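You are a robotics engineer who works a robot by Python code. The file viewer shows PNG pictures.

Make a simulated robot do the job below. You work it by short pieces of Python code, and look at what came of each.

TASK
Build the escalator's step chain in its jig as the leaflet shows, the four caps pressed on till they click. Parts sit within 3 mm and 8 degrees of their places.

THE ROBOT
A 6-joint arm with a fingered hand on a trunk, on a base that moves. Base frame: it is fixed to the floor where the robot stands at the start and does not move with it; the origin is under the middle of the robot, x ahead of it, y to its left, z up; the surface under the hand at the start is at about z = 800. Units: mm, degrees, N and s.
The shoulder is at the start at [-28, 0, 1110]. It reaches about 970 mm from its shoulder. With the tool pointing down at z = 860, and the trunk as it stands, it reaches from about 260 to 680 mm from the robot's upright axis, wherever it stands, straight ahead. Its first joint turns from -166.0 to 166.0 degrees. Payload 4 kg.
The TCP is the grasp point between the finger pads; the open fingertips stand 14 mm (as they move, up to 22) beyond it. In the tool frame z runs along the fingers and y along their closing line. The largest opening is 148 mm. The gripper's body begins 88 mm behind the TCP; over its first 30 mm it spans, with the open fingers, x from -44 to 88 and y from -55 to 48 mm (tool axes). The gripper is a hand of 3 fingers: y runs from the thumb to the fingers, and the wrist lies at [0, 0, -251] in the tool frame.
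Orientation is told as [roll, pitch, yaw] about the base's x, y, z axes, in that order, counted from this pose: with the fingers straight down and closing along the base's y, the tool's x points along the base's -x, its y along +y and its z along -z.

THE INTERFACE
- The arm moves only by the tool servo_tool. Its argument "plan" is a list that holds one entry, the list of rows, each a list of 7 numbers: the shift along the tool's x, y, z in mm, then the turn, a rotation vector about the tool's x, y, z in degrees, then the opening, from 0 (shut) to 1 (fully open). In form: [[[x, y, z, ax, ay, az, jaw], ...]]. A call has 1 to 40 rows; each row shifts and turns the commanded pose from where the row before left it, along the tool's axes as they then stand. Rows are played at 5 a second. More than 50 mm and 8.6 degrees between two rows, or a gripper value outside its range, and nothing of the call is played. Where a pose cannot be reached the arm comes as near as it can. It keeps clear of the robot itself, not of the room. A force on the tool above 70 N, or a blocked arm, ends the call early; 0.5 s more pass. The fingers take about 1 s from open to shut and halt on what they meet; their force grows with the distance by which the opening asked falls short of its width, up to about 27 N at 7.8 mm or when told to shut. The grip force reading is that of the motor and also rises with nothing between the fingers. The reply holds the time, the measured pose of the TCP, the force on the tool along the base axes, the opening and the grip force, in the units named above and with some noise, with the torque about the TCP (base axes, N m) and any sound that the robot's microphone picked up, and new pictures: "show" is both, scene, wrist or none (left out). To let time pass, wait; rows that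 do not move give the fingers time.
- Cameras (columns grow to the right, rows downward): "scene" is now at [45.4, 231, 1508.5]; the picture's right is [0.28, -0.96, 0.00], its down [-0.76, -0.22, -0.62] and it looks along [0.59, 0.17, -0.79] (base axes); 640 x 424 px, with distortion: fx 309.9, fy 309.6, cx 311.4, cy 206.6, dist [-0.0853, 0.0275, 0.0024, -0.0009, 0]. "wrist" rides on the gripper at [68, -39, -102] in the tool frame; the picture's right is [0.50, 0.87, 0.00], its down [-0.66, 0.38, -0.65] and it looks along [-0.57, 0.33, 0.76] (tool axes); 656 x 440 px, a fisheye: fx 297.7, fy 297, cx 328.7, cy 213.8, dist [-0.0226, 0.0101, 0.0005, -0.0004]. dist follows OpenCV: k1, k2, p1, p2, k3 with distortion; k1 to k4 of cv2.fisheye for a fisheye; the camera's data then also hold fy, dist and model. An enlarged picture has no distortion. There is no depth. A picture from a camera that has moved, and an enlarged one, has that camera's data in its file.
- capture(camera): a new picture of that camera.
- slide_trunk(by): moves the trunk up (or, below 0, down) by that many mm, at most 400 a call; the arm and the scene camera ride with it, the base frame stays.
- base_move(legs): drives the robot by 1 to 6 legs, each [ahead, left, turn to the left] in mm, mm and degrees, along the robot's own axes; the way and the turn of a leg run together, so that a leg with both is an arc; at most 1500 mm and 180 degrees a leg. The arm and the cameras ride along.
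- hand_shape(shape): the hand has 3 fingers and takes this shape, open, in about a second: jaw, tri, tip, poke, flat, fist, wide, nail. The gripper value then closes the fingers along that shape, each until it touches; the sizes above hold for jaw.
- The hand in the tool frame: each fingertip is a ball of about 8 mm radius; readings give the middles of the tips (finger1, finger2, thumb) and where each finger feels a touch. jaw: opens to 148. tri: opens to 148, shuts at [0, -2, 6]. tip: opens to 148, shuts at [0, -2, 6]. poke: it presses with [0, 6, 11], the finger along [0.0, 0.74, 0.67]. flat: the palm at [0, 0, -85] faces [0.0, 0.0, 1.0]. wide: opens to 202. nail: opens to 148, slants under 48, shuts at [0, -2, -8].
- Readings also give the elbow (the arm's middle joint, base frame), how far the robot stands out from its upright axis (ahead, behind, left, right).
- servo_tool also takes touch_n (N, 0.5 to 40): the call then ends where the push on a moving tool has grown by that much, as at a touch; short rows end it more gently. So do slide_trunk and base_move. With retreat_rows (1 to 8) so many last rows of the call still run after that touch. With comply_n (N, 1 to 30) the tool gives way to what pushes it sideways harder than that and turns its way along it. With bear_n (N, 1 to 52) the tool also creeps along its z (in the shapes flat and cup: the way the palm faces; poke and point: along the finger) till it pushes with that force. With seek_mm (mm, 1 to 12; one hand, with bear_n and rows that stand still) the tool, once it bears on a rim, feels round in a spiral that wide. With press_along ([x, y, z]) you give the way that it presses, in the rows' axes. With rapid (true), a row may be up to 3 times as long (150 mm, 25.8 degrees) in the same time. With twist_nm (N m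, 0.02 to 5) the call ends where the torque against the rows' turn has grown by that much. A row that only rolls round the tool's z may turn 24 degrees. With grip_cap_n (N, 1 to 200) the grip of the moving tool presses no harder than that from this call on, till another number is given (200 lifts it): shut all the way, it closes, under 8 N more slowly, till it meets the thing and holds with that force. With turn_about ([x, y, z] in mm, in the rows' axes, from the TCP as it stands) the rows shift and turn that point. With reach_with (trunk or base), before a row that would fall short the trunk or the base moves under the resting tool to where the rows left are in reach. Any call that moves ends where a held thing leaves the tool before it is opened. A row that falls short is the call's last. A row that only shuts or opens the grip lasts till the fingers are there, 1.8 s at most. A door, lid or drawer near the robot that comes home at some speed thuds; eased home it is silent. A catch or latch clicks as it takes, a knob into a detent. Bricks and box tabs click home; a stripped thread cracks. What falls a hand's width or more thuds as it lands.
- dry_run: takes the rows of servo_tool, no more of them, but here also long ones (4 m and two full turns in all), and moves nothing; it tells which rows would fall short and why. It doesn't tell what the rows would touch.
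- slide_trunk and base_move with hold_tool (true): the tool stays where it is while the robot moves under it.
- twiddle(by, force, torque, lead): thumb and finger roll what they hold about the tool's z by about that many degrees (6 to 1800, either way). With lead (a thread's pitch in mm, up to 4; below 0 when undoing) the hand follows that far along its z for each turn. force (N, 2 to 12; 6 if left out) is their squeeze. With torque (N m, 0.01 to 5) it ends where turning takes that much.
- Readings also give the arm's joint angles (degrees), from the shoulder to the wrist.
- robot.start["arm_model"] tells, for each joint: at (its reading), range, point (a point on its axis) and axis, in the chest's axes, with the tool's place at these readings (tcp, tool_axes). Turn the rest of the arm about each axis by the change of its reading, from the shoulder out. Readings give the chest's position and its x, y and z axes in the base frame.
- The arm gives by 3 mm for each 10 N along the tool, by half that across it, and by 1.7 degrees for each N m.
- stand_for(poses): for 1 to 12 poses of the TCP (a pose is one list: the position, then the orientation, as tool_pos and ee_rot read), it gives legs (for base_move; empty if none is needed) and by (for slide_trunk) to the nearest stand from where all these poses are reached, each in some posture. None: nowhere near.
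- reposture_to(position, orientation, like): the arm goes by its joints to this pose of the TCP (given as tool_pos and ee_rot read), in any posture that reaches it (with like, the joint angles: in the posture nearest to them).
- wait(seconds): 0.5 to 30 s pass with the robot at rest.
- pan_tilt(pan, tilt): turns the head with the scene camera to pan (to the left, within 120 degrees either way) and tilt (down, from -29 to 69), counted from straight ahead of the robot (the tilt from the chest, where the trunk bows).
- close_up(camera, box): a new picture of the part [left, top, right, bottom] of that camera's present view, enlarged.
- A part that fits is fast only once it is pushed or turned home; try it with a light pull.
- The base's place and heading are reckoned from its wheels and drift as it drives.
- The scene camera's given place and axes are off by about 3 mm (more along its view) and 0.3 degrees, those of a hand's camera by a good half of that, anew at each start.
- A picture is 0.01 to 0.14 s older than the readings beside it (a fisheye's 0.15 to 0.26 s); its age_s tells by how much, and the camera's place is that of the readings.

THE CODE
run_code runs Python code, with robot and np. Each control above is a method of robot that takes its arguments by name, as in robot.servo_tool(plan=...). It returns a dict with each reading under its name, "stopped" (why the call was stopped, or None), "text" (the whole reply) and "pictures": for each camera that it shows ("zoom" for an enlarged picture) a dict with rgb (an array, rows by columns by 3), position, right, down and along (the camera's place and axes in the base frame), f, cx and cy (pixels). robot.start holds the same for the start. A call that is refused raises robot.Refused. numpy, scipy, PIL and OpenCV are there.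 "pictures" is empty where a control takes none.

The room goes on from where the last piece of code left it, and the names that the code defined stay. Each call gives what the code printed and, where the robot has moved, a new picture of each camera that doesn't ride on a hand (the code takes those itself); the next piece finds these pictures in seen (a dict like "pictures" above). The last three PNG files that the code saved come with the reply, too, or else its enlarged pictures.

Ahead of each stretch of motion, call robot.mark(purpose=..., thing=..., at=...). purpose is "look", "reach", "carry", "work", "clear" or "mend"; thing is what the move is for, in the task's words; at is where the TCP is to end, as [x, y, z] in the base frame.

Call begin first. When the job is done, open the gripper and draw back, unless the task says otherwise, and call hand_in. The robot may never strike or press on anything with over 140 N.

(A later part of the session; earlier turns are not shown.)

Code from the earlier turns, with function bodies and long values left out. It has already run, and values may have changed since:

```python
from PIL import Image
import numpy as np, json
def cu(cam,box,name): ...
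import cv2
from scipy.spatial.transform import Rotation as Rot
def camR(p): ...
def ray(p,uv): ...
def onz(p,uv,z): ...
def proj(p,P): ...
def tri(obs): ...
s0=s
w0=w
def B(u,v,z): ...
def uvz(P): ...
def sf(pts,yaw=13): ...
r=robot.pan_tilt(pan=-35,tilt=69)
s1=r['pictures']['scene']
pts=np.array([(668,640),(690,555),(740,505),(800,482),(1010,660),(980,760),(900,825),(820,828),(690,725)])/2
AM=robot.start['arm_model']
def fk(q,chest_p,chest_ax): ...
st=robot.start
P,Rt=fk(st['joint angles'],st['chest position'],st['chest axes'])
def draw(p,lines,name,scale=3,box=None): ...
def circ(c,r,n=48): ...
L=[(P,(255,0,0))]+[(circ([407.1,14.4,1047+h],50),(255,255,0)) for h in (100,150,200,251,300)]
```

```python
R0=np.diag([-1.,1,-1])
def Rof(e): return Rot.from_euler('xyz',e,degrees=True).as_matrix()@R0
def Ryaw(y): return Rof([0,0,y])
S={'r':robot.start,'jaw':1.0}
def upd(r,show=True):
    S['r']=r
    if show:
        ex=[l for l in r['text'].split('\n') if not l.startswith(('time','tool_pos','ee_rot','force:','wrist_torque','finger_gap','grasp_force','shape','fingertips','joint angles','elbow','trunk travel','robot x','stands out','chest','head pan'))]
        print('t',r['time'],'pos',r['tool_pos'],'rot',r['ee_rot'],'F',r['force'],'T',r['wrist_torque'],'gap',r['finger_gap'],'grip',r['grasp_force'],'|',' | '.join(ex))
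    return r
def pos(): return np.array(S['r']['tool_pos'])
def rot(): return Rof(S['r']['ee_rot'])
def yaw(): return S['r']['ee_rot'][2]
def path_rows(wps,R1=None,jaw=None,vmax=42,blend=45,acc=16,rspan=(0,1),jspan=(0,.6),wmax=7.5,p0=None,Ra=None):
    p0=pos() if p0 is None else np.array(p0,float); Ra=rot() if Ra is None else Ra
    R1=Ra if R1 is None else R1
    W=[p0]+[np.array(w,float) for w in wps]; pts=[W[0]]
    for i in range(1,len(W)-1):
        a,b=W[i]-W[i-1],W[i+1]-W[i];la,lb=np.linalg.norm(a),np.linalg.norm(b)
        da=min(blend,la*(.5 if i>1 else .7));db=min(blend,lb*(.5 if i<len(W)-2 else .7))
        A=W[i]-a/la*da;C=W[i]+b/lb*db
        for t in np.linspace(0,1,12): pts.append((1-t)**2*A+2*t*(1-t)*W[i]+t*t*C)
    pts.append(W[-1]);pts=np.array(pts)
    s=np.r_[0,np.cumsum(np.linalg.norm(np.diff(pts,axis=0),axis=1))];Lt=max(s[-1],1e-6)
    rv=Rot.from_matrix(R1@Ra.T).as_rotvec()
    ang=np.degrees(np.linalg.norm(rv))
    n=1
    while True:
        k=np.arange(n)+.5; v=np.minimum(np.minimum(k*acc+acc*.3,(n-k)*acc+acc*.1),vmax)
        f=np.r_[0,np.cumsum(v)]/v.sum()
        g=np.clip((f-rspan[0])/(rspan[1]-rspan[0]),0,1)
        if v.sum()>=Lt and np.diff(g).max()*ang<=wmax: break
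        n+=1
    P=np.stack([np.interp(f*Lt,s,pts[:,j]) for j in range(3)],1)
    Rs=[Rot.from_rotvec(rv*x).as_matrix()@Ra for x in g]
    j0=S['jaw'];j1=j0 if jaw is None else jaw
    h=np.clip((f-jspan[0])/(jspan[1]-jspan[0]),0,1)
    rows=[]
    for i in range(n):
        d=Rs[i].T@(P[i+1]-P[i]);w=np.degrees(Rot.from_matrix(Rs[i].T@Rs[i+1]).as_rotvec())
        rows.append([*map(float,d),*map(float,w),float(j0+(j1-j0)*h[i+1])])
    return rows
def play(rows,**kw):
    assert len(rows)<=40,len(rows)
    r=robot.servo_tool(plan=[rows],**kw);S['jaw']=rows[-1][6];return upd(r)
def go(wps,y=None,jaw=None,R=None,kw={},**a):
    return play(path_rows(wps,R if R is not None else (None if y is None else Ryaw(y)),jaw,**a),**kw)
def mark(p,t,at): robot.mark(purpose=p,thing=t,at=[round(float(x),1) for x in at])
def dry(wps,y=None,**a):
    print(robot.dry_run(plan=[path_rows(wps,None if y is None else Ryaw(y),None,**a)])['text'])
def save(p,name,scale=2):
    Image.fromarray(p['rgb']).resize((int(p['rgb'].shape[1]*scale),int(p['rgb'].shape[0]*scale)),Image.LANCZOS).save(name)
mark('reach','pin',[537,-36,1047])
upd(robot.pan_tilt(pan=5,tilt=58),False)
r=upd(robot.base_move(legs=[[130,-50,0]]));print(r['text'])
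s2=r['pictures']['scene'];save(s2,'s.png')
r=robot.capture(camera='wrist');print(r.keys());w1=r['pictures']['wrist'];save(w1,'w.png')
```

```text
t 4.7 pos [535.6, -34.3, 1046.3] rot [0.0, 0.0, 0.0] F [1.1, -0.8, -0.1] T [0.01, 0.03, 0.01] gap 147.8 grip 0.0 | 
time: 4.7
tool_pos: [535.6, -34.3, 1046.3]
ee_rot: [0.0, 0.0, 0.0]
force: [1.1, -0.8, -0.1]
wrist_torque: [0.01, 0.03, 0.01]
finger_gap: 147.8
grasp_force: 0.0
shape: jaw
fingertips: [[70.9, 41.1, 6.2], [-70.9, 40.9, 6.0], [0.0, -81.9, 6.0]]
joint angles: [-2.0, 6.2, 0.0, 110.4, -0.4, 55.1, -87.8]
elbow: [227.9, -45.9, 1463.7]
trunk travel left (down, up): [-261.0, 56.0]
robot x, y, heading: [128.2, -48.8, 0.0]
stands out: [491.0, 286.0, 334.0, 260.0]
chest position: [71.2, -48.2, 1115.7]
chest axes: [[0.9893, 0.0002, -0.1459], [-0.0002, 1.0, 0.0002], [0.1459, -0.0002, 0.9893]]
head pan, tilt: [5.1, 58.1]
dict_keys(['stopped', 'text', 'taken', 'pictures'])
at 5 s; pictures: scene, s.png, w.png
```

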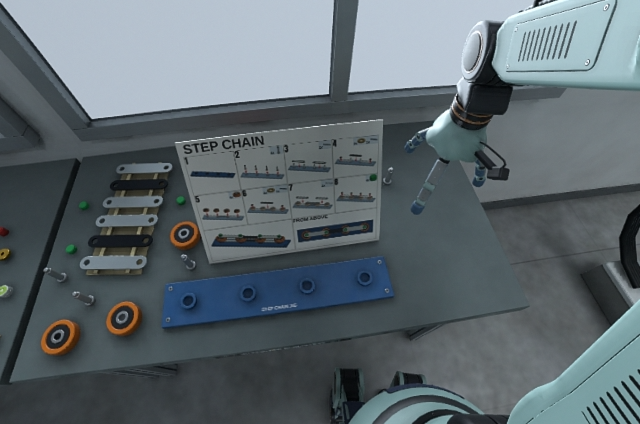

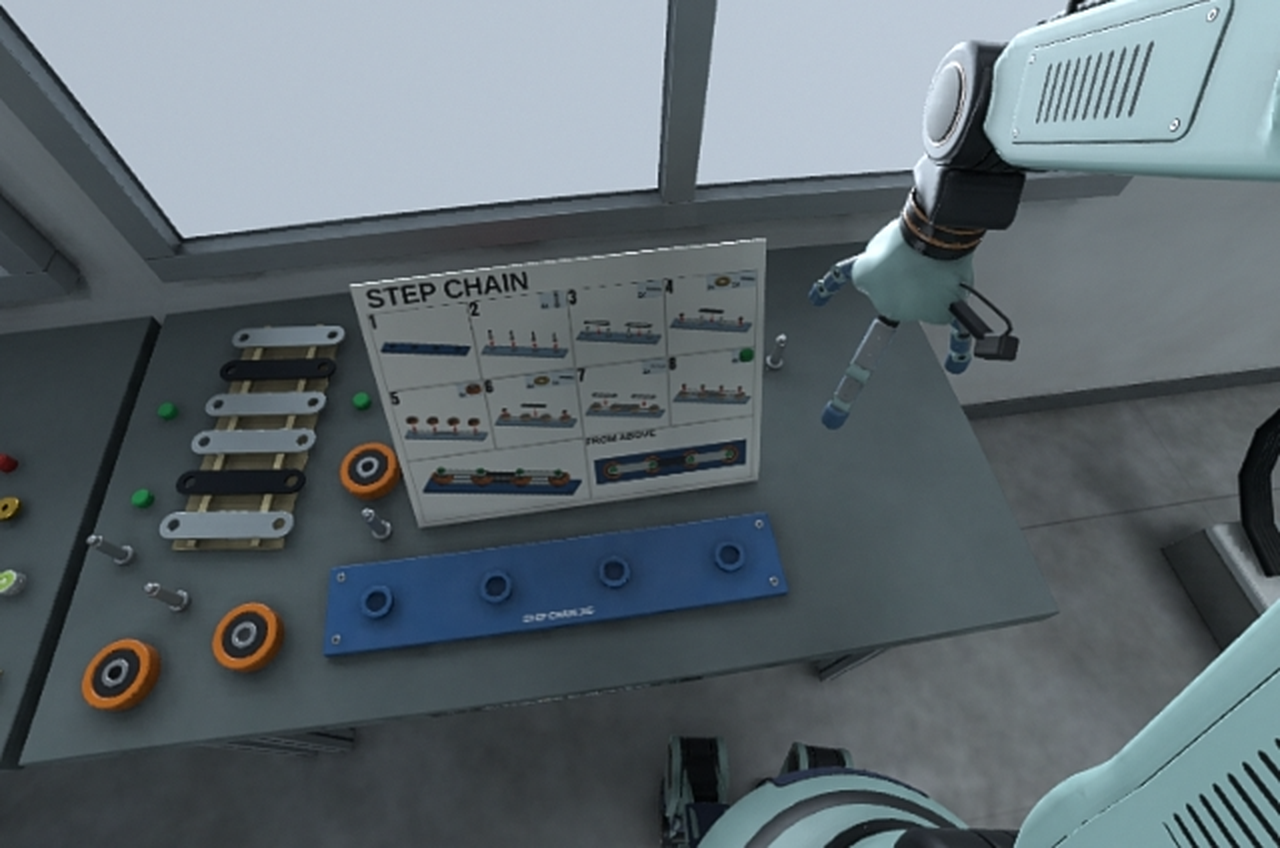

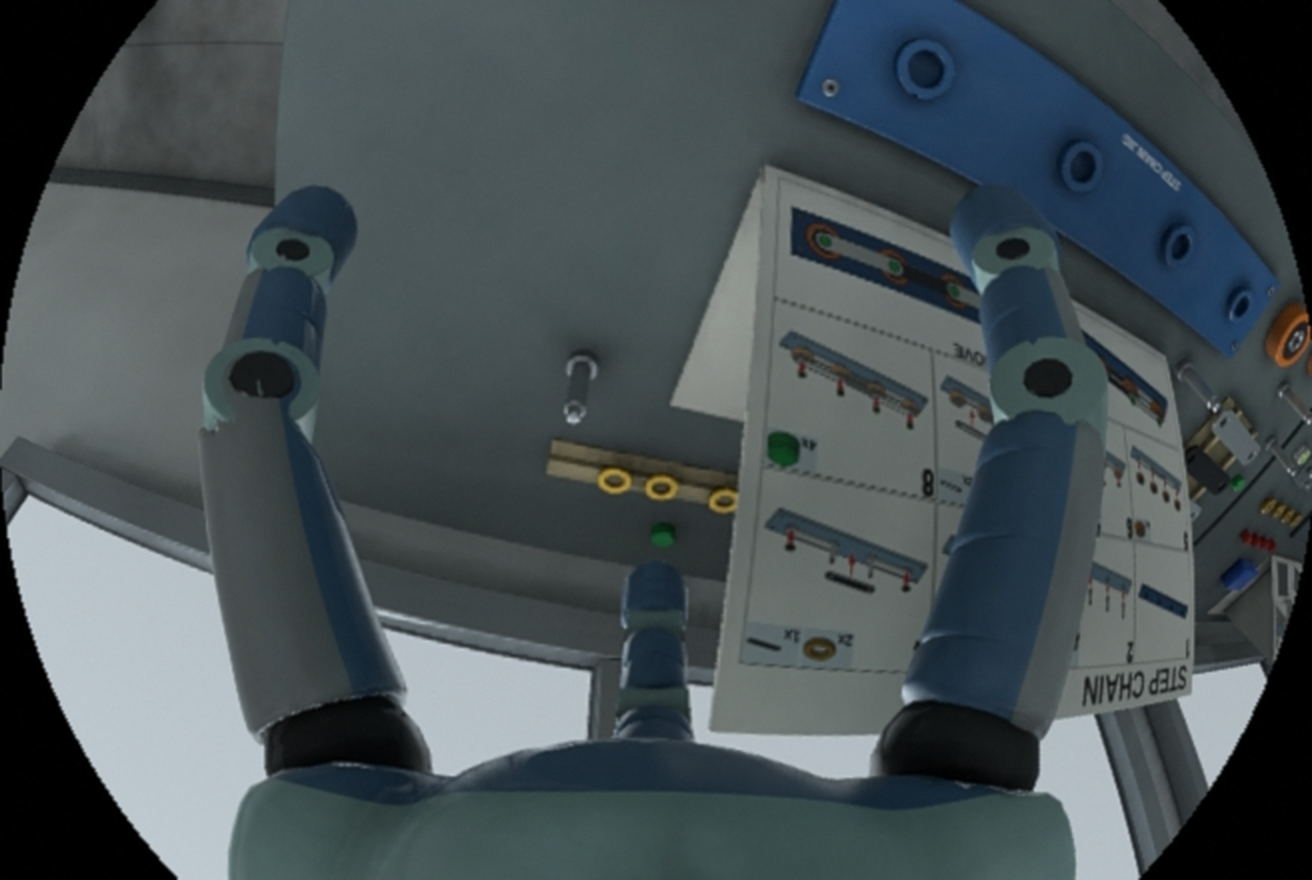

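```python
PICS={}
def zoom(cam,box,name=None,key=None,scale=1):
    p=robot.close_up(camera=cam,box=[int(round(x)) for x in box])['pictures']['zoom']
    p['tool_pos']=pos();p['tool_R']=rot();p['cam']=cam;p['t']=S['r']['time']
    if name: save(p,name,scale)
    if key: PICS[key]=p
    return p
def zoom_at(cam,P,half=55,name=None,key=None,scale=1):
    p=robot.capture(camera=cam)['pictures'][cam];uv=proj(p,P);H,W=p['rgb'].shape[:2];hh=half*H/W
    c=[np.clip(uv[0],half,W-half),np.clip(uv[1],hh,H-hh)]
    return zoom(cam,[c[0]-half,c[1]-hh,c[0]+half,c[1]+hh],name,key,scale)
a=zoom('wrist',[255,165,385,280],'a.png','w1_pin',2);print({k:v for k,v in a.items() if k!='rgb'})
b=zoom_at('wrist',[415,67,818],55,'b.png','w1_s4',1);print({k:v for k,v in b.items() if k!='rgb'})
c=zoom_at('scene',[712,0,825],54,'c.png','s2_pin',1)
print(uvz(onz(w1,np.array([(613,480),(660,488),(724,499)])/2,810)),uvz(onz(w1,np.array([(663,536)])/2,808)),uvz(onz(w1,np.array([(671,404),(766,167),(581,366)])/2,802)))
print(tri([(w1,(711/2,731/2)),(s2,(766/2,239/2))]),uvz(tri([(w1,(711/2,731/2)),(s2,(766/2,239/2))])[0]))
```

```text
{'position': array([ 467.3,  -73.9, 1146.5]), 'right': array([-0.5 ,  0.87, -0.  ]), 'down': array([0.66, 0.38, 0.65]), 'along': array([ 0.57,  0.33, -0.76]), 'f': 1448.1, 'cx': 373.1, 'cy': 282.9, 'age_s': 0.194, 'tool_pos': array([ 535.6,  -34.3, 1046.3]), 'tool_R': array([[-1.,  0.,  0.],
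       [ 0.,  1.,  0.],
       [ 0.,  0., -1.]]), 'cam': 'wrist', 't': 4.7}
{'position': array([ 467.3,  -73.9, 1146.5]), 'right': array([-0.5 ,  0.87, -0.  ]), 'down': array([0.66, 0.38, 0.65]), 'along': array([ 0.57,  0.33, -0.76]), 'f': 986.7, 'cx': -289.3, 'cy': 1115.7, 'age_s': 0.194, 'tool_pos': array([ 535.6,  -34.3, 1046.3]), 'tool_R': array([[-1.,  0.,  0.],
       [ 0.,  1.,  0.],
       [ 0.,  0., -1.]]), 'cam': 'wrist', 't': 4.7}
[[ 780.93 -111.59  810.  ]
 [ 778.74  -72.31  810.  ]
 [ 776.29  -16.66  810.  ]] [840.87 -50.35 808.  ] [[ 698.02  -88.6   802.  ]
 [ 509.88  -89.5   802.  ]
 [ 683.59 -160.06  802.  ]]
(array([ 664.23,   64.56, 1061.66]), array([1.14, 1.14])) [ 661.57  -87.67 1061.66]
at 5 s; pictures: a.png, b.png, c.png
```

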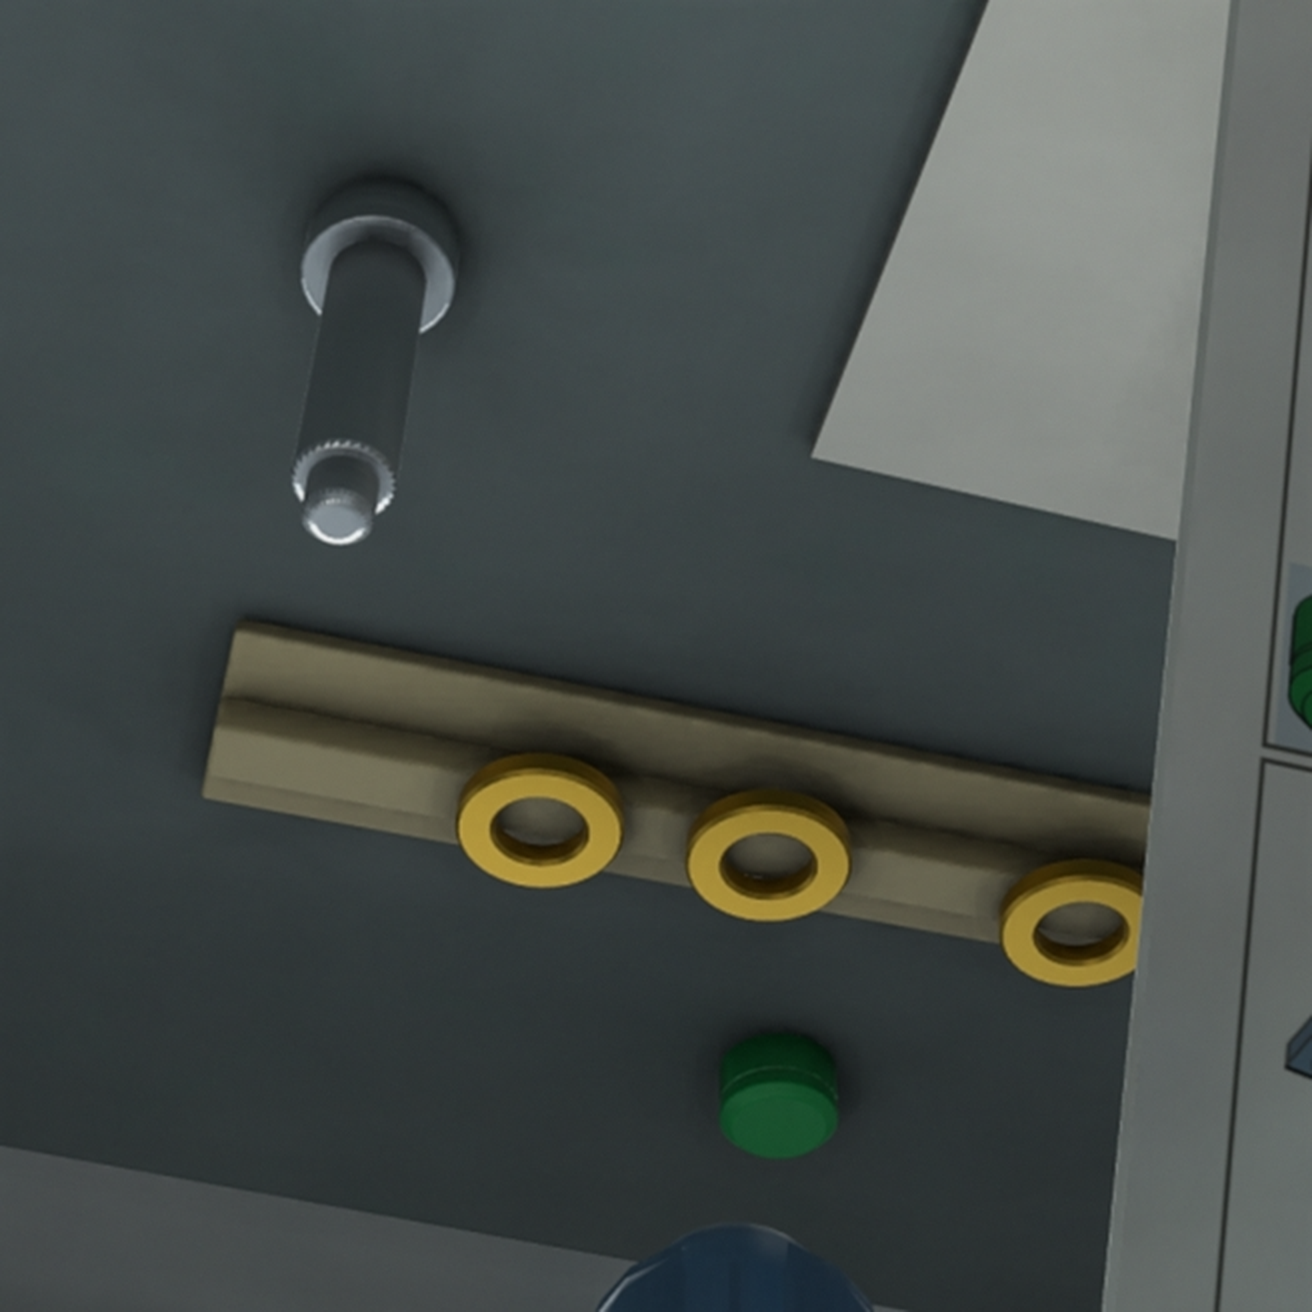

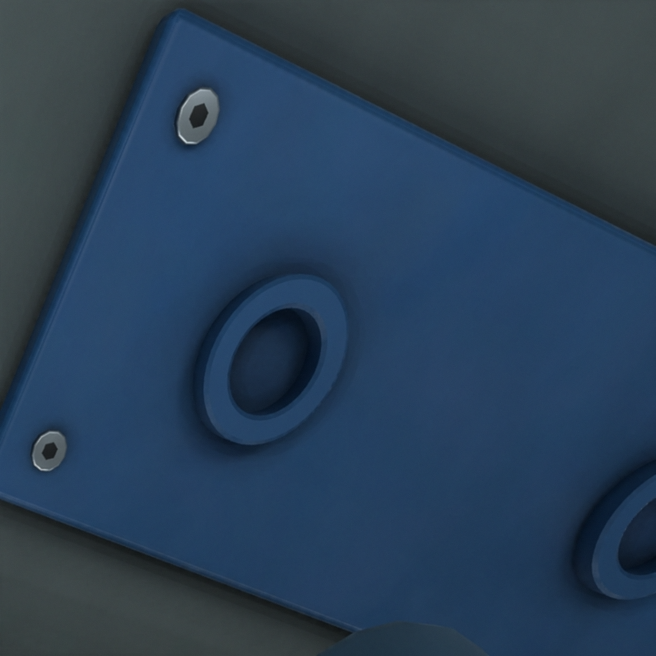

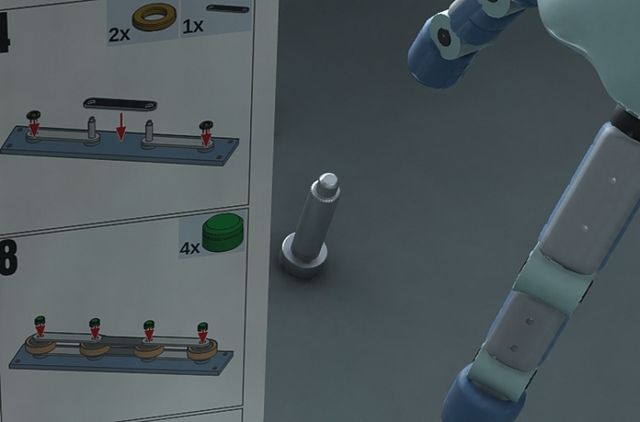

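```python
def px2(*p): return (np.array(p,float)+.5)/2-.5
X,res=tri([(a,px2(338,522)),(c,(329,180))]);print('pin top',X,res)
X2,res=tri([(a,px2(380,277)),(c,(304,249))]);print('head top',X2,res)
def zfor(p,uv,xy):
    d=ray(p,uv)[0];o=p['position'];t=(np.array(xy)-o[:2])@d[:2]/(d[:2]@d[:2]);return o[2]+t*d[2]
def dia(p,u1,u2,z): return np.linalg.norm(onz(p,u1,z)-onz(p,u2,z))
for zh in (807,808,809,810):
    h=onz(a,px2(380,277),zh);print(zh,h,'top',zfor(a,px2(338,522),h[:2]),'shoulder',zfor(a,px2(344,482),h[:2]),'dia',dia(a,px2(302,272),px2(458,282),zh))
print('shaft',dia(a,px2(293,478),px2(395,486),850),'tip',dia(a,px2(303,518),px2(373,524),858))
print('washer',dia(a,px2(457,828),px2(623,828),817),dia(a,px2(491,828),px2(588,828),817),onz(a,px2(540,828),817))
print('cap',dia(a,px2(719,1118),px2(838,1118),814),onz(a,px2(779,1122),814))
def fitc(p,pts,z):
    P=onz(p,pts,z)[:,:2];A=np.c_[2*P,np.ones(len(P))];s=np.linalg.lstsq(A,(P**2).sum(1),rcond=None)[0];r=np.sqrt(s[2]+s[:2]@s[:2]);return s[:2],2*r,(np.linalg.norm(P-s[:2],axis=1)-r).std()
print('sock in',fitc(b,[(293,307),(321,335),(258,415),(230,385),(250,328),(300,392)],818))
print('sock out',fitc(b,[(303,274),(347,320),(250,444),(204,398),(238,306),(312,408)],818))
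```

```text
pin top [705.42   1.29 857.19] [1.27 1.27]
head top [705.05   1.38 803.66] [2.09 2.09]
807 [700.25   0.08 807.  ] top 861.4534928071653 shoulder 853.347163187251 dia 22.172760997221378
808 [699.57  -0.14 808.  ] top 862.2930996030204 shoulder 854.2106472426641 dia 22.107450950101455
809 [698.88  -0.36 809.  ] top 863.1327063988756 shoulder 855.0741312980772 dia 22.04214090298151
810 [698.2   -0.58 810.  ] top 863.9723131947308 shoulder 855.9376153534902 dia 21.976830855861532
shaft 13.407881153314854 tip 9.056164795982832
washer 27.071071636560358 15.818643716785532 [779.47  67.34 817.  ]
cap 21.60638909774969 [828.66 141.48 814.  ]
sock in (array([409.72,  65.16]), np.float64(22.74793766515226), np.float64(0.10954171291394905))
sock out (array([409.85,  64.91]), np.float64(35.5006626112704), np.float64(0.2608362634722628))
at 5 s; pictures: none, as the robot has not moved
```

```python
tgt=np.array([700,0,900.])
mark('reach','pin',tgt)
wps=[B(600,-185,975),tgt]
dry(wps)
r=go(wps,y=0,jaw=0.27,jspan=(0,.5));print(r['fingertips'],r['joint angles'],r['chest position'],r['elbow'])
w2=robot.capture(camera='wrist')['pictures']['wrist'];save(w2,'w.png')
a=zoom_at('wrist',[700,0,835],55,'a.png','w2_pin',1.5)
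```

```text
every row is in reach
fingertips at the last pose, as now bent (base frame): [[628.0, 42.0, 894.0], [770.0, 42.0, 894.0], [699.0, -81.0, 894.0]]
t 6.8 pos [698.0, 1.7, 898.1] rot [0.0, 0.0, 0.0] F [0.4, 0.9, 0.6] T [0.0, 0.04, 0.0] gap 42.6 grip 2.8 | joints allow a turn about the tool's z of: [250.0, -80.0]
[[23.4, 13.9, 6.7], [-24.1, 13.6, 6.1], [-0.2, -30.2, 5.9]] [-4.8, 40.1, 0.0, 79.2, -0.9, 52.4, -84.7] [70.9, -48.1, 1115.7] [402.9, -26.7, 1331.6]
at 7 s; pictures: scene, w.png, a.png
```

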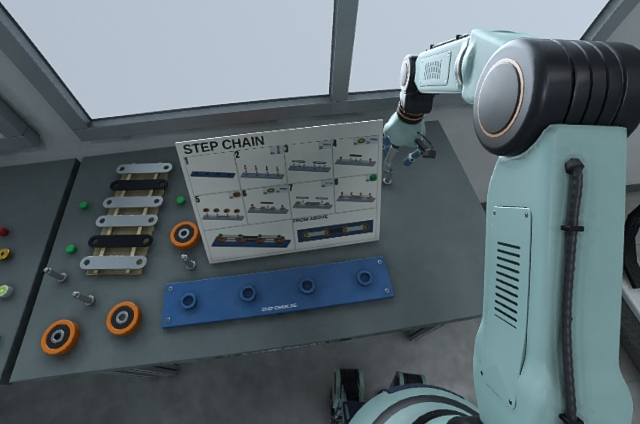

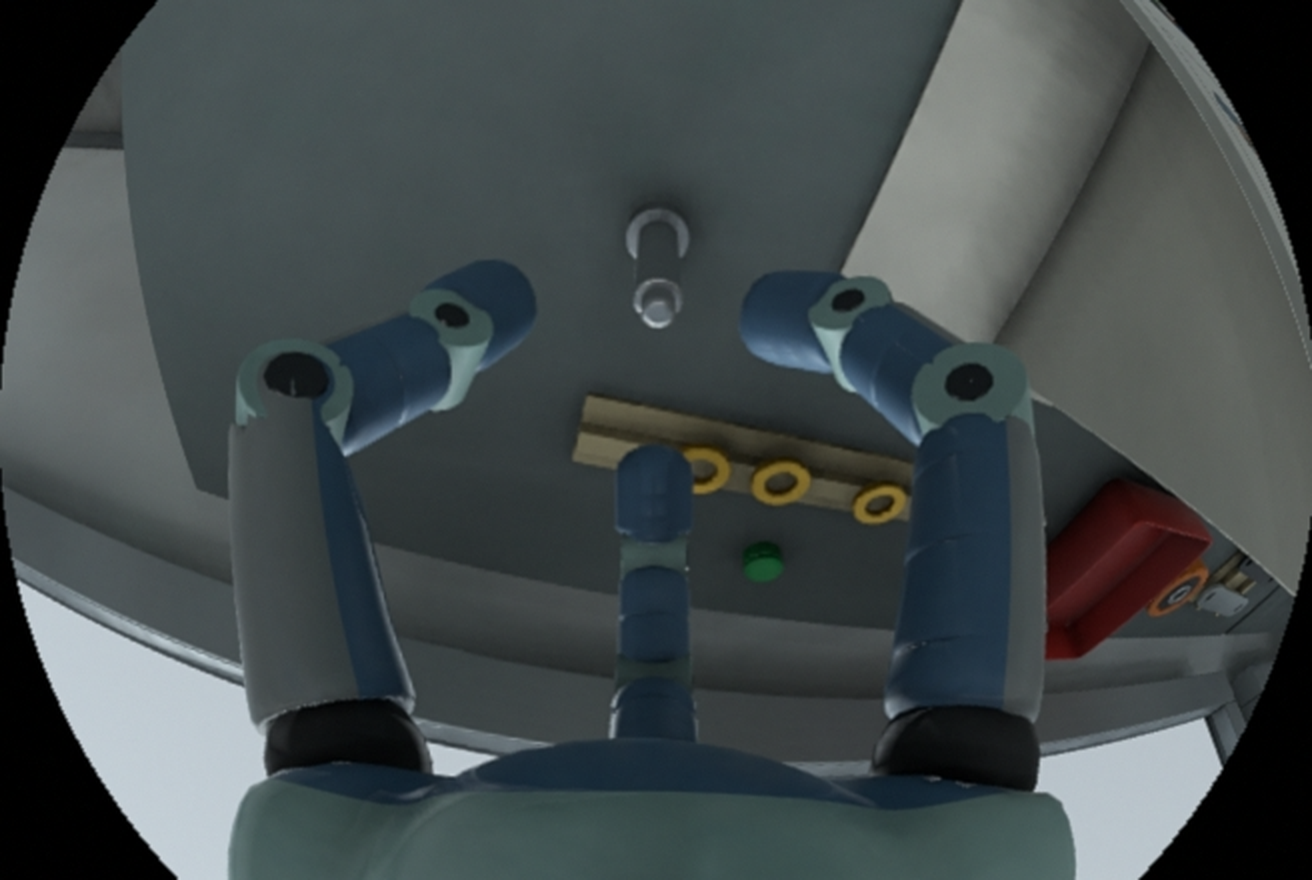

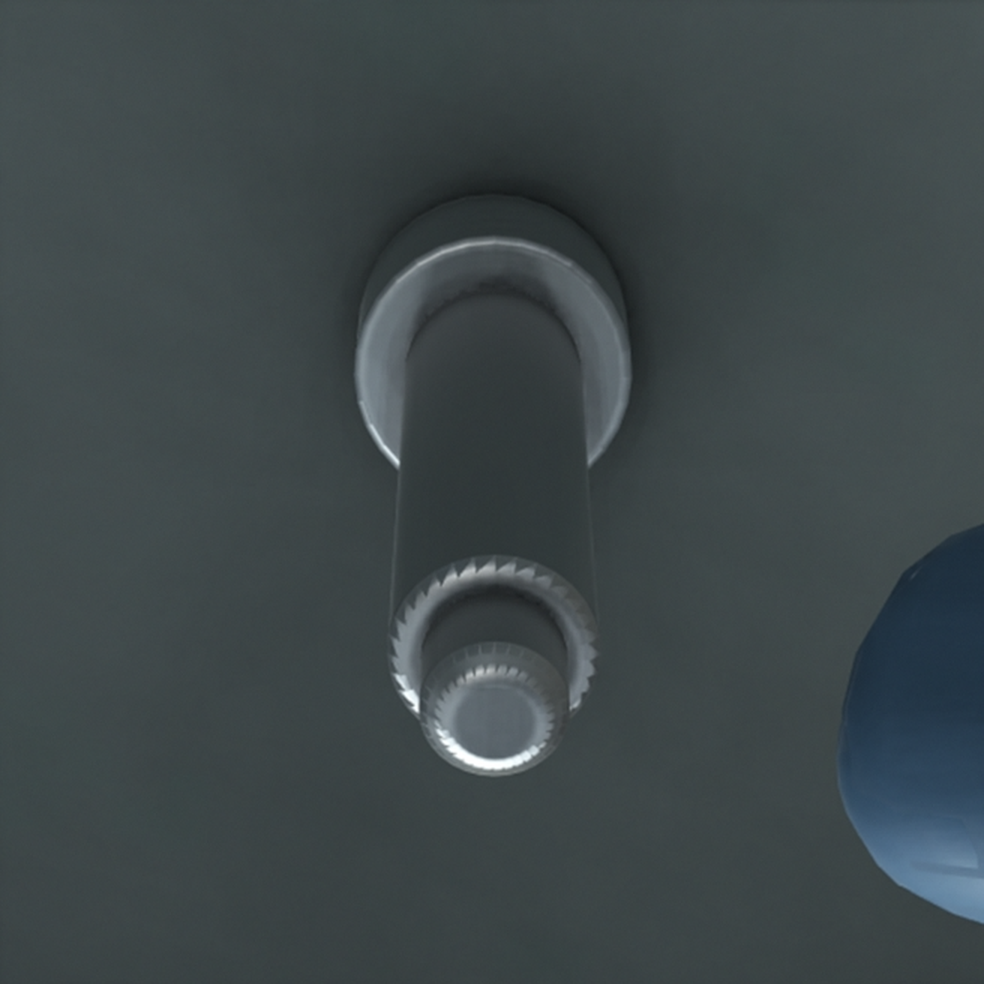

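```python
print(r['text'])
print(a['position'],a['position']-pos(), camR(a))
P,Rt=fk(r['joint angles'],r['chest position'],r['chest axes']);print(P[-1],Rt)
for i in range(3):
    q=robot.capture(camera='wrist');print(q['text'],q['taken'],q['pictures']['wrist']['position'])
def pxs(s,*p): return (np.array(p,float)+.5)/s-.5
a1=PICS['w1_pin']
print(tri([(a1,px2(338,522)),(a,pxs(1.5,495,722))]))
print(tri([(a1,px2(380,277)),(a,pxs(1.5,493,374))]))
for z in (806,808,810): print(z,fitc(a,[pxs(1.5,*p) for p in [(355,372),(632,372),(493,237),(398,467),(590,467),(395,277),(592,277)]],z))
```

```text
time: 6.8
tool_pos: [698.0, 1.7, 898.1]
ee_rot: [0.0, 0.0, 0.0]
force: [0.4, 0.9, 0.6]
wrist_torque: [0.0, 0.04, 0.0]
finger_gap: 42.6
grasp_force: 2.8
shape: jaw
fingertips: [[23.4, 13.9, 6.7], [-24.1, 13.6, 6.1], [-0.2, -30.2, 5.9]]
joint angles: [-4.8, 40.1, 0.0, 79.2, -0.9, 52.4, -84.7]
elbow: [402.9, -26.7, 1331.6]
joints allow a turn about the tool's z of: [250.0, -80.0]
trunk travel left (down, up): [-261.0, 56.0]
robot x, y, heading: [128.6, -49.0, 0.0]
stands out: [635.0, 287.0, 334.0, 260.0]
chest position: [70.9, -48.1, 1115.7]
chest axes: [[0.9894, 0.0002, -0.1453], [-0.0002, 1.0, 0.0], [0.1453, 0.0, 0.9894]]
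head pan, tilt: [5.1, 58.1]
[632.2 -39.  999.9] [-65.8 -40.7 101.8] [[-0.5   0.66  0.57]
 [ 0.87  0.38  0.33]
 [-0.    0.65 -0.76]]
[700.7    1.26 899.79] [[-1.  0. -0.]
 [ 0.  1. -0.]
 [ 0. -0. -1.]]
taken  [632.2 -39.  999.9]
taken  [632.2 -39.  999.9]
taken  [632.2 -39.  999.9]
(array([702.2 ,   1.14, 859.41]), array([0.65, 0.65]))
(array([702.45,   1.26, 803.88]), array([0.49, 0.49]))
806 (array([701.81,   1.43]), np.float64(22.139576668275108), np.float64(0.03230409207749497))
808 (array([701.09,   1.02]), np.float64(21.911215898146335), np.float64(0.0319708884457985))
810 (array([700.37,   0.6 ]), np.float64(21.68285512799545), np.float64(0.03163768481441904))
at 7 s; pictures: none, as the robot has not moved
```

```python
CT=np.array([68,-39.26,-102.]); RCT=R0.T@camR(w0)
u_,_,vt=np.linalg.svd(RCT);RCT=u_@vt
def tool_from_cam(p):
    Rc=camR(p);u_,_,vt=np.linalg.svd(Rc);Rt=u_@vt@RCT.T
    return p['position']-Rt@CT,Rt
def sync():
    S['w']=robot.capture(camera='wrist')['pictures']['wrist'];S['p'],S['R']=tool_from_cam(S['w'])
def pos(): return S['p'].copy()
def rot(): return S['R'].copy()
def eul(R): return Rot.from_matrix(R@R0.T).as_euler('xyz',degrees=True)
def upd(r,show=True):
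    S['r']=r;sync()
    if show:
        ex=[l for l in r['text'].split('\n') if not l.startswith(('time','tool_pos','ee_rot','force:','wrist_torque','finger_gap','grasp_force','shape','fingertips','joint angles','elbow','trunk travel','robot x','stands out','chest','head pan','joints allow'))]
        print('t',r['time'],'cam-pos',pos(),eul(rot()),'read',r['tool_pos'],'F',r['force'],'T',r['wrist_torque'],'gap',r['finger_gap'],'grip',r['grasp_force'],'|',' | '.join(ex))
    return r
sync();print(pos(),eul(rot()))
tgt=np.array([701.5,1.2,826]);mark('reach','pin',tgt)
go([tgt],y=0,jaw=0.2,jspan=(0.3,1),vmax=30,acc=12)
a=zoom_at('wrist',[701,1,830],75,'a.png','w3_pin',1.5)
```

```text
[700.11   0.34 897.87] [0.01 0.03 0.05]
t 8.3 cam-pos [702.66   1.67 826.29] [0.09 0.06 0.04] read [702.1, 0.5, 827.5] F [0.5, 0.4, 1.0] T [0.03, 0.01, 0.0] gap 29.9 grip 0.0 |
at 8 s; pictures: scene, a.png
```

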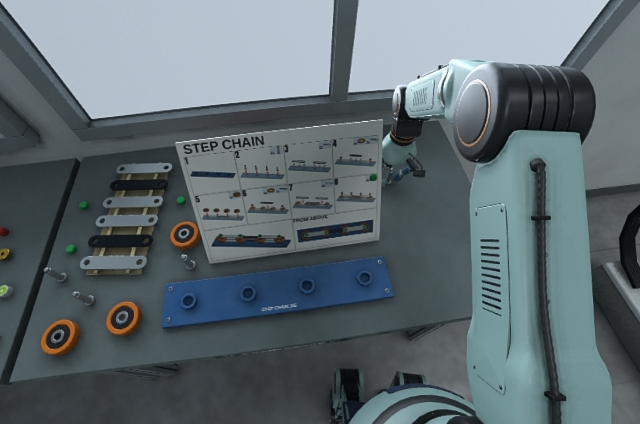

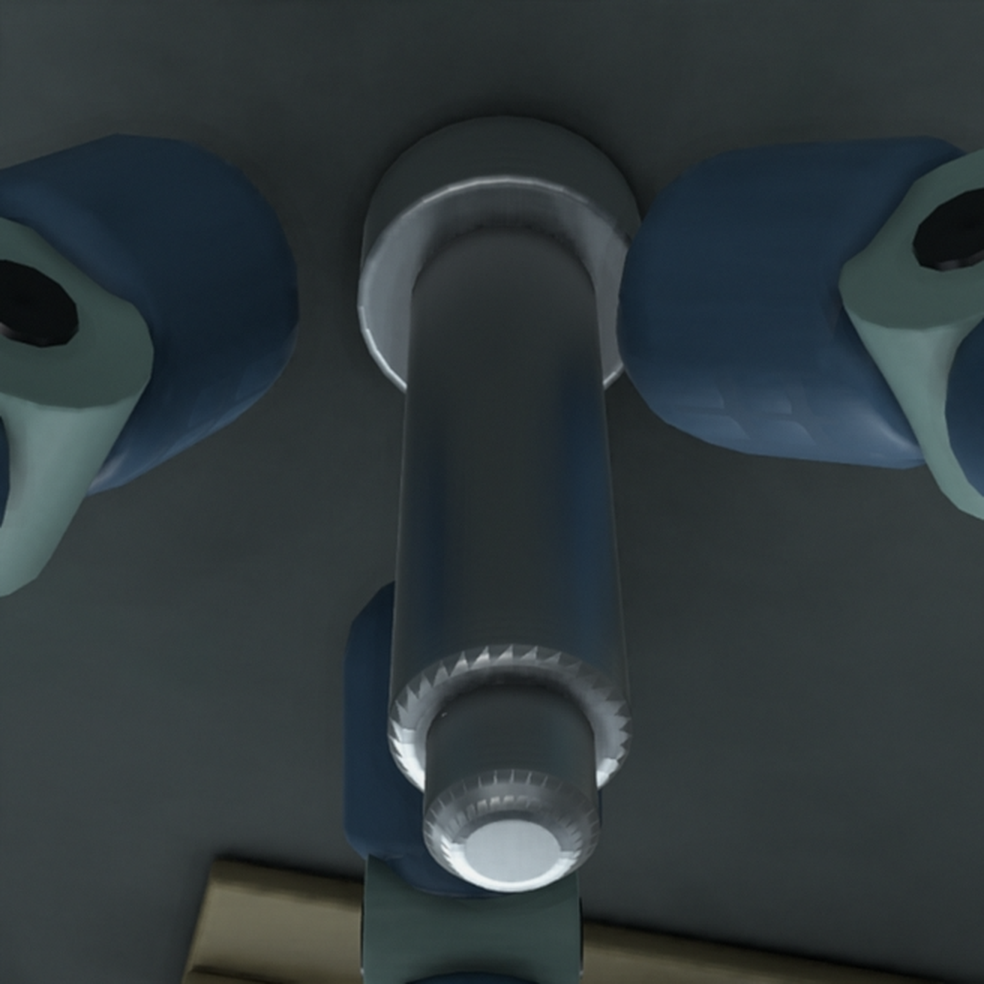

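```python
print(S['r']['fingertips'])
a2=PICS['w2_pin']
print(tri([(a2,pxs(1.5,495,722)),(a,pxs(1.5,513,851))]))
print(tri([(a1,px2(338,522)),(a2,pxs(1.5,495,722)),(a,pxs(1.5,513,851))]))
for z in (805,806,807,808,810): print(z,fitc(a,[pxs(1.5,*p) for p in [(358,302),(408,392),(503,176),(604,392),(400,216),(600,212),(372,355)]],z))
tips=pos()+np.array(S['r']['fingertips'])@rot().T
def sph(p,c,r):
    d=c-p['position'];d/=np.linalg.norm(d);e1=np.cross(d,[0,0,1]);e1/=np.linalg.norm(e1);e2=np.cross(d,e1);t=np.linspace(0,2*np.pi,40)[:,None]
    return c+r*(e1*np.cos(t)+e2*np.sin(t))
draw(a,[(sph(a,t,8),(255,255,0)) for t in tips]+[(np.array([pos()-[0,0,26],pos()+[0,0,36]]),(255,0,0))],'a.png',2)
```

```text
[[20.1, 10.4, 5.1], [-20.1, 11.5, 5.8], [-0.8, -22.9, 5.8]]
(array([701.8 ,   2.16, 859.9 ]), array([0.58, 0.58]))
(array([700.62,   0.99, 861.39]), array([1.  , 0.69, 0.97]))
805 (array([701.34,   2.53]), np.float64(22.202037073763822), np.float64(0.1411362705926976))
806 (array([700.8 ,   2.21]), np.float64(22.021971890721293), np.float64(0.13999161308597508))
807 (array([700.26,   1.88]), np.float64(21.84190670765859), np.float64(0.1388469555791546))
808 (array([699.72,   1.55]), np.float64(21.661841524575223), np.float64(0.13770229807237247))
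810 (array([698.64,   0.9 ]), np.float64(21.301711158442746), np.float64(0.13541298305868074))
at 8 s; pictures: a.png
```

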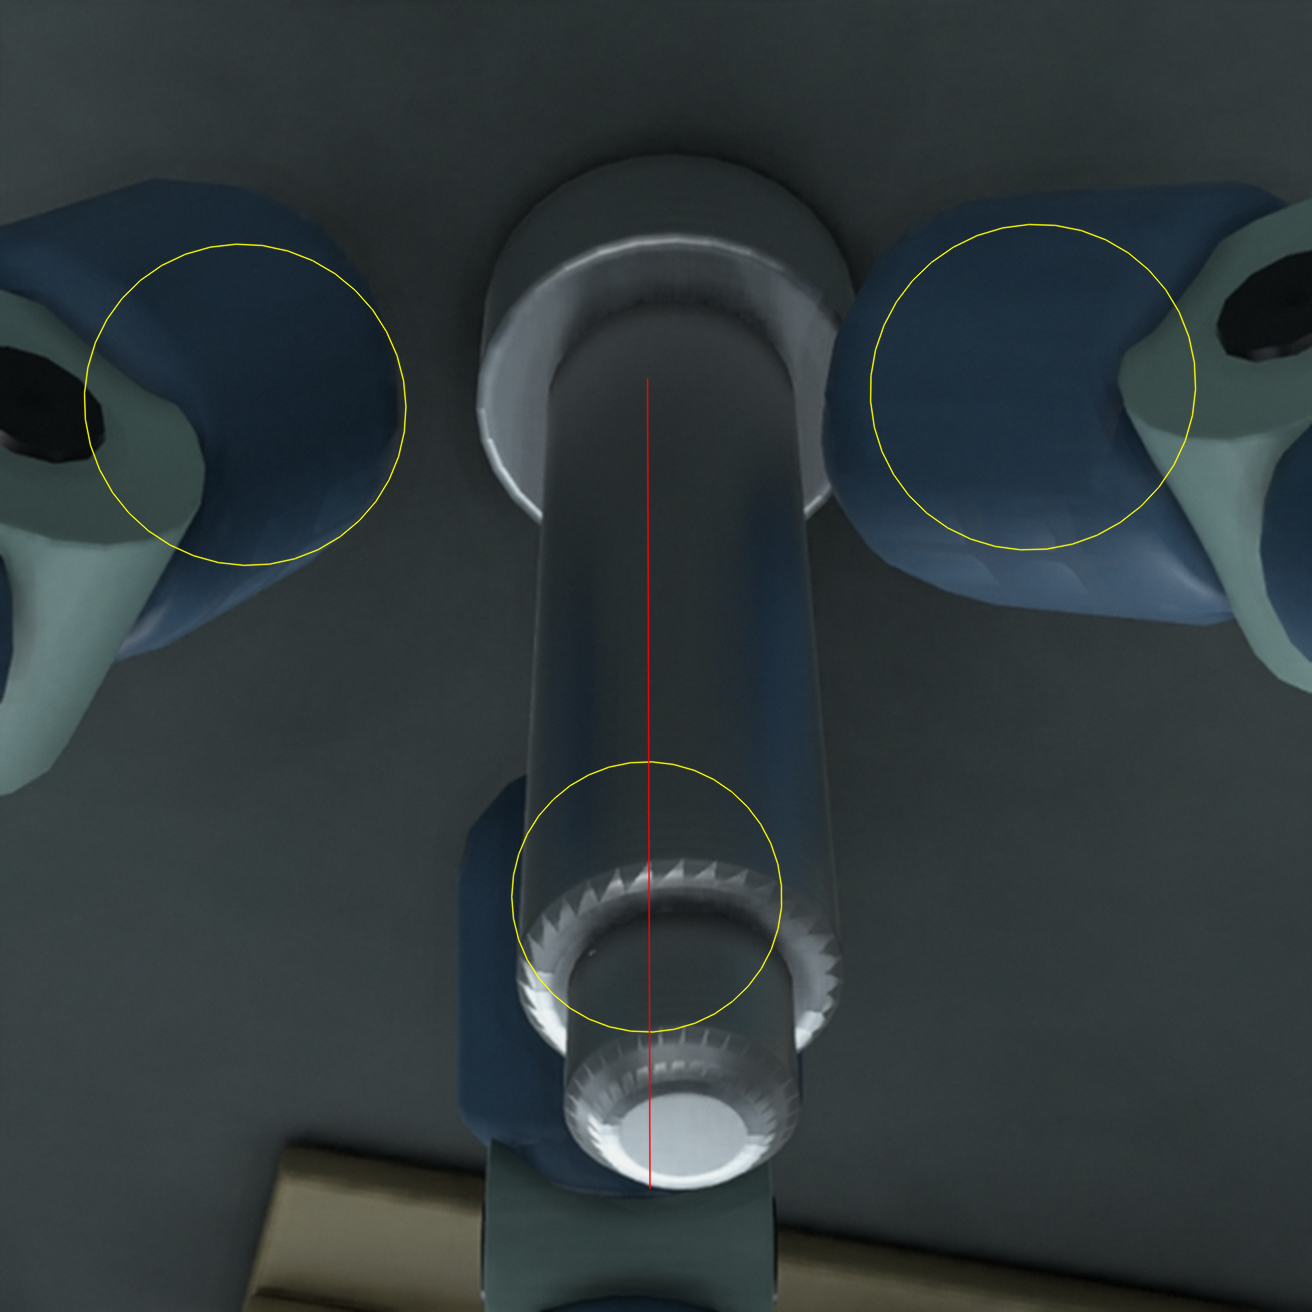

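```python
def lrow(d,jaw=None):
    return [*map(float,rot().T@np.array(d,float)),0,0,0,float(S['jaw'] if jaw is None else jaw)]
def Z(j): return [0,0,0,0,0,0,float(j)]
r=play([lrow([-2.3,1.3,0],0.17),Z(0.13),Z(0)],grip_cap_n=14);print(r['text'])
a=zoom_at('wrist',[701,1,830],75,'a.png','w4_pin',1.5)
```

```text
t 9.8 cam-pos [700.73   1.24 827.42] [0.06 0.02 0.06] read [699.4, 2.1, 827.7] F [0.3, -0.1, 0.3] T [0.02, 0.02, 0.01] gap 19.7 grip 14.0 | mean force: [-0.01, 0.04, 0.04] | touch: [[5.1, 2.6, 3.6], [-5.6, 2.8, 2.9], [-1.3, -8.3, 3.4]]
time: 9.8
tool_pos: [699.4, 2.1, 827.7]
ee_rot: [0.0, 0.0, 0.0]
force: [0.3, -0.1, 0.3]
mean force: [-0.01, 0.04, 0.04]
wrist_torque: [0.02, 0.02, 0.01]
finger_gap: 19.7
grasp_force: 14.0
shape: jaw
fingertips: [[9.7, 6.4, 2.8], [-10.1, 6.3, 2.6], [0.2, -13.0, 4.1]]
touch: [[5.1, 2.6, 3.6], [-5.6, 2.8, 2.9], [-1.3, -8.3, 3.4]]
joint angles: [-4.8, 46.8, 0.0, 79.3, -1.0, 45.6, -84.6]
elbow: [428.5, -24.6, 1295.2]
joints allow a turn about the tool's z of: [250.0, -80.0]
trunk travel left (down, up): [-261.0, 56.0]
robot x, y, heading: [128.6, -49.0, 0.0]
stands out: [627.0, 287.0, 334.0, 260.0]
chest position: [71.1, -48.1, 1115.7]
chest axes: [[0.9894, 0.0002, -0.1454], [-0.0002, 1.0, 0.0], [0.1454, 0.0, 0.9894]]
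head pan, tilt: [5.1, 58.1]
at 10 s; pictures: scene, a.png
```

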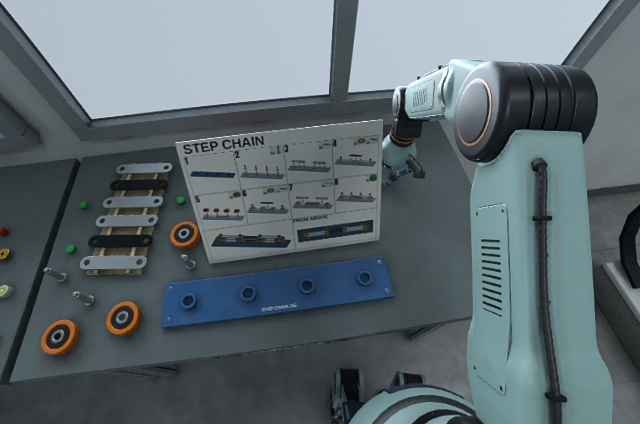

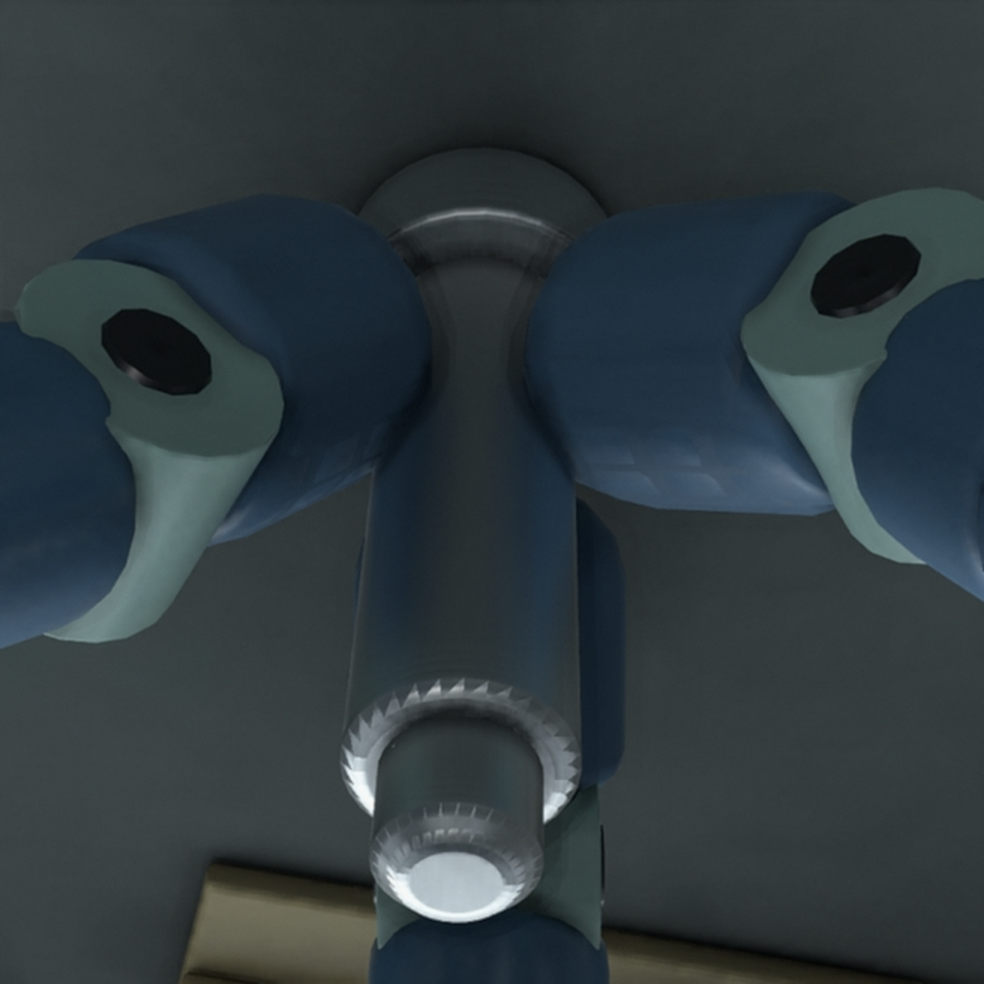

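```python
from scipy.ndimage import gaussian_filter,map_coordinates
from scipy.optimize import least_squares
def prep(p,sig=1.0):
    if 'g' not in p: p['g']=gaussian_filter(np.sqrt(p['rgb'].astype(float)+4)*16,(sig,sig,0))
    return p['g']
def basis(p,c,n):
    n=np.array(n,float)/np.linalg.norm(n);e=p['position']-c;e=e-n*(e@n);e/=np.linalg.norm(e);return e,np.cross(n,e),n
def arc(p,c,r,a0=-180,a1=180,n=(0,0,1),k=None):
    # angle 0 = side toward the camera
    c=np.array(c,float);e1,e2,_=basis(p,c,n);k=k or max(6,int(abs(a1-a0)/5));t=np.radians(np.linspace(a0,a1,k))[:,None]
    return c+r*(e1*np.cos(t)+e2*np.sin(t))
def sil(p,c,n,r,h0,h1,side,k=14):
    c=np.array(c,float);e1,e2,n=basis(p,c,n);d=(p['position']-c)@e1;t=np.arccos(r/d)*side
    return c+r*(e1*np.cos(t)+e2*np.sin(t))+n*np.linspace(h0,h1,k)[:,None]
def efit(p,model,x0,ws=(14,7,4,3),free=None,prior=None,minG=1.0,mask=None,score=None):
    g=prep(p);x=np.array(x0,float);free=list(range(len(x))) if free is None else list(free)
    H,W=g.shape[:2]
    for w in ws:
        cur=[proj(p,L) for L in model(x)]
        uv=np.vstack(cur);T=np.vstack([np.gradient(c,axis=0) for c in cur]);T/=np.linalg.norm(T,axis=1,keepdims=True);N=np.c_[-T[:,1],T[:,0]]
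        s=np.arange(-w-1,w+1.01,.5);prof=0
        for dt in (-2,0,2):
            Q=uv[:,None]+N[:,None]*s[None,:,None]+T[:,None]*dt
            prof=prof+np.stack([map_coordinates(g[...,c],[Q[...,1],Q[...,0]],order=1,mode='nearest') for c in range(3)],-1)/3
        G=np.linalg.norm(np.gradient(prof,axis=1),axis=2)*2
        Gw=G*np.exp(-.5*(s/(w*1.0))**2);i=np.argmax(Gw[:,2:-2],1)+2;ar=np.arange(len(i))
        for _ in range(3):
            i=np.clip(i+(G[ar,i+1]>G[ar,i])*1-((G[ar,i-1]>G[ar,i])&(G[ar,i-1]>G[ar,i+1]))*1,1,len(s)-2)
        den=G[ar,i-1]-2*G[ar,i]+G[ar,i+1];off=s[i]+np.clip(.5*(G[ar,i-1]-G[ar,i+1])/np.minimum(den,-1e-6),-1,1)*.5
        E=uv+N*off[:,None];ok=(G[ar,i]>minG)&(uv[:,0]>3)&(uv[:,1]>3)&(uv[:,0]<W-4)&(uv[:,1]<H-4)&(abs(off)<w)
        if mask is not None: ok&=~mask(np.vstack(model(x)),uv)
        def res(z):
            y=x.copy();y[free]=z;u=proj(p,np.vstack(model(y)));r=((u-E)*N).sum(1)[ok]
            return r if prior is None else np.r_[r,prior(y)]
        sol=least_squares(res,x[free],loss='cauchy',f_scale=max(w/5,.6));x[free]=sol.x
    r=res(sol.x)[:ok.sum()]
    return x,dict(n=len(uv),inl=int((abs(r)<1.2).sum()),med=round(float(np.median(abs(r))),2))
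def over(p,curves,name,scale=1.25,gain=1.0,crop=None):
    im=np.array(Image.fromarray(np.clip(p['rgb']*gain,0,255).astype(np.uint8)).resize((int(p['rgb'].shape[1]*scale),int(p['rgb'].shape[0]*scale)),Image.LANCZOS))
    for L in curves:
        for u in np.atleast_2d((proj(p,L)+.5)*scale-.5): cv2.circle(im,tuple((u*16).round().astype(int)),14,(255,40,40),-1,cv2.LINE_AA,4)
    if name: Image.fromarray(im).save(name)
    return im
# pin geometry from the upright pin: x,y,zb,hh,zs,rs,zt,rt,zf,rf
p3=PICS['w3_pin']
def pingeo(x,p=p3):
    c=lambda h:np.array([x[0],x[1],x[2]+h])
    return [arc(p,c(0.4),11,-70,70),arc(p,c(x[3]),11,-120,70),arc(p,c(x[4]),x[5],-120,120),arc(p,c(x[6]),x[7],-100,100),arc(p,c(x[8]),x[9],-70,70),
            sil(p,c(0),(0,0,1),x[5],22,48,1),sil(p,c(0),(0,0,1),x[5],22,48,-1)]
for nm,pts in dict(bot=[(364,220),(400,155),(503,115),(600,155),(635,205)],sh=[(388,730),(420,680),(512,644),(600,678),(632,735)],tip=[(423,833),(455,785),(512,769),(570,786),(602,835)],face=[(465,851),(512,820),(560,851),(512,881)]).items():
    for z in dict(bot=(797,798,799),sh=(849,850,851,852),tip=(857,858,859),face=(859,860,861))[nm]: print(nm,z,*fitc(p3,[pxs(1.5,*q) for q in pts],z))
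p4=PICS['w4_pin']
print(onz(p3,pxs(1.5,216,859),801)-p3['position'],onz(p4,pxs(1.5,210,863),801+1.13)-p4['position'])
```

```text
bot 797 [700.6   1.9] 22.035123719893154 0.0821086152482413
bot 798 [700.1   1.6] 21.867300995786533 0.08148326402920555
bot 799 [699.6   1.3] 21.69947827161017 0.08085791280972927
sh 849 [703.28   3.67] 14.47402350617029 0.16581497489833372
sh 850 [702.41   3.15] 14.291501139571105 0.16372399165904367
sh 851 [701.55   2.62] 14.108978775217185 0.16163300836850997
sh 852 [700.68   2.1 ] 13.926456410655584 0.15954202507799978
tip 857 [702.96   3.51] 10.110684635713643 0.07177707508452967
tip 858 [702.01   2.93] 9.968879802060677 0.07077038398938322
tip 859 [701.05   2.35] 9.827074968373184 0.06976369289462449
face 859 [702.37   3.15] 5.181903057313229 0.04718504153731661
face 860 [701.39   2.56] 5.107128121323659 0.046504160706997845
face 861 [700.42   1.97] 5.032353185648157 0.04582327987680975
[ 140.34   49.54 -127.3 ] [ 143.84   48.92 -127.27]
at 10 s; pictures: none, as the robot has not moved
```

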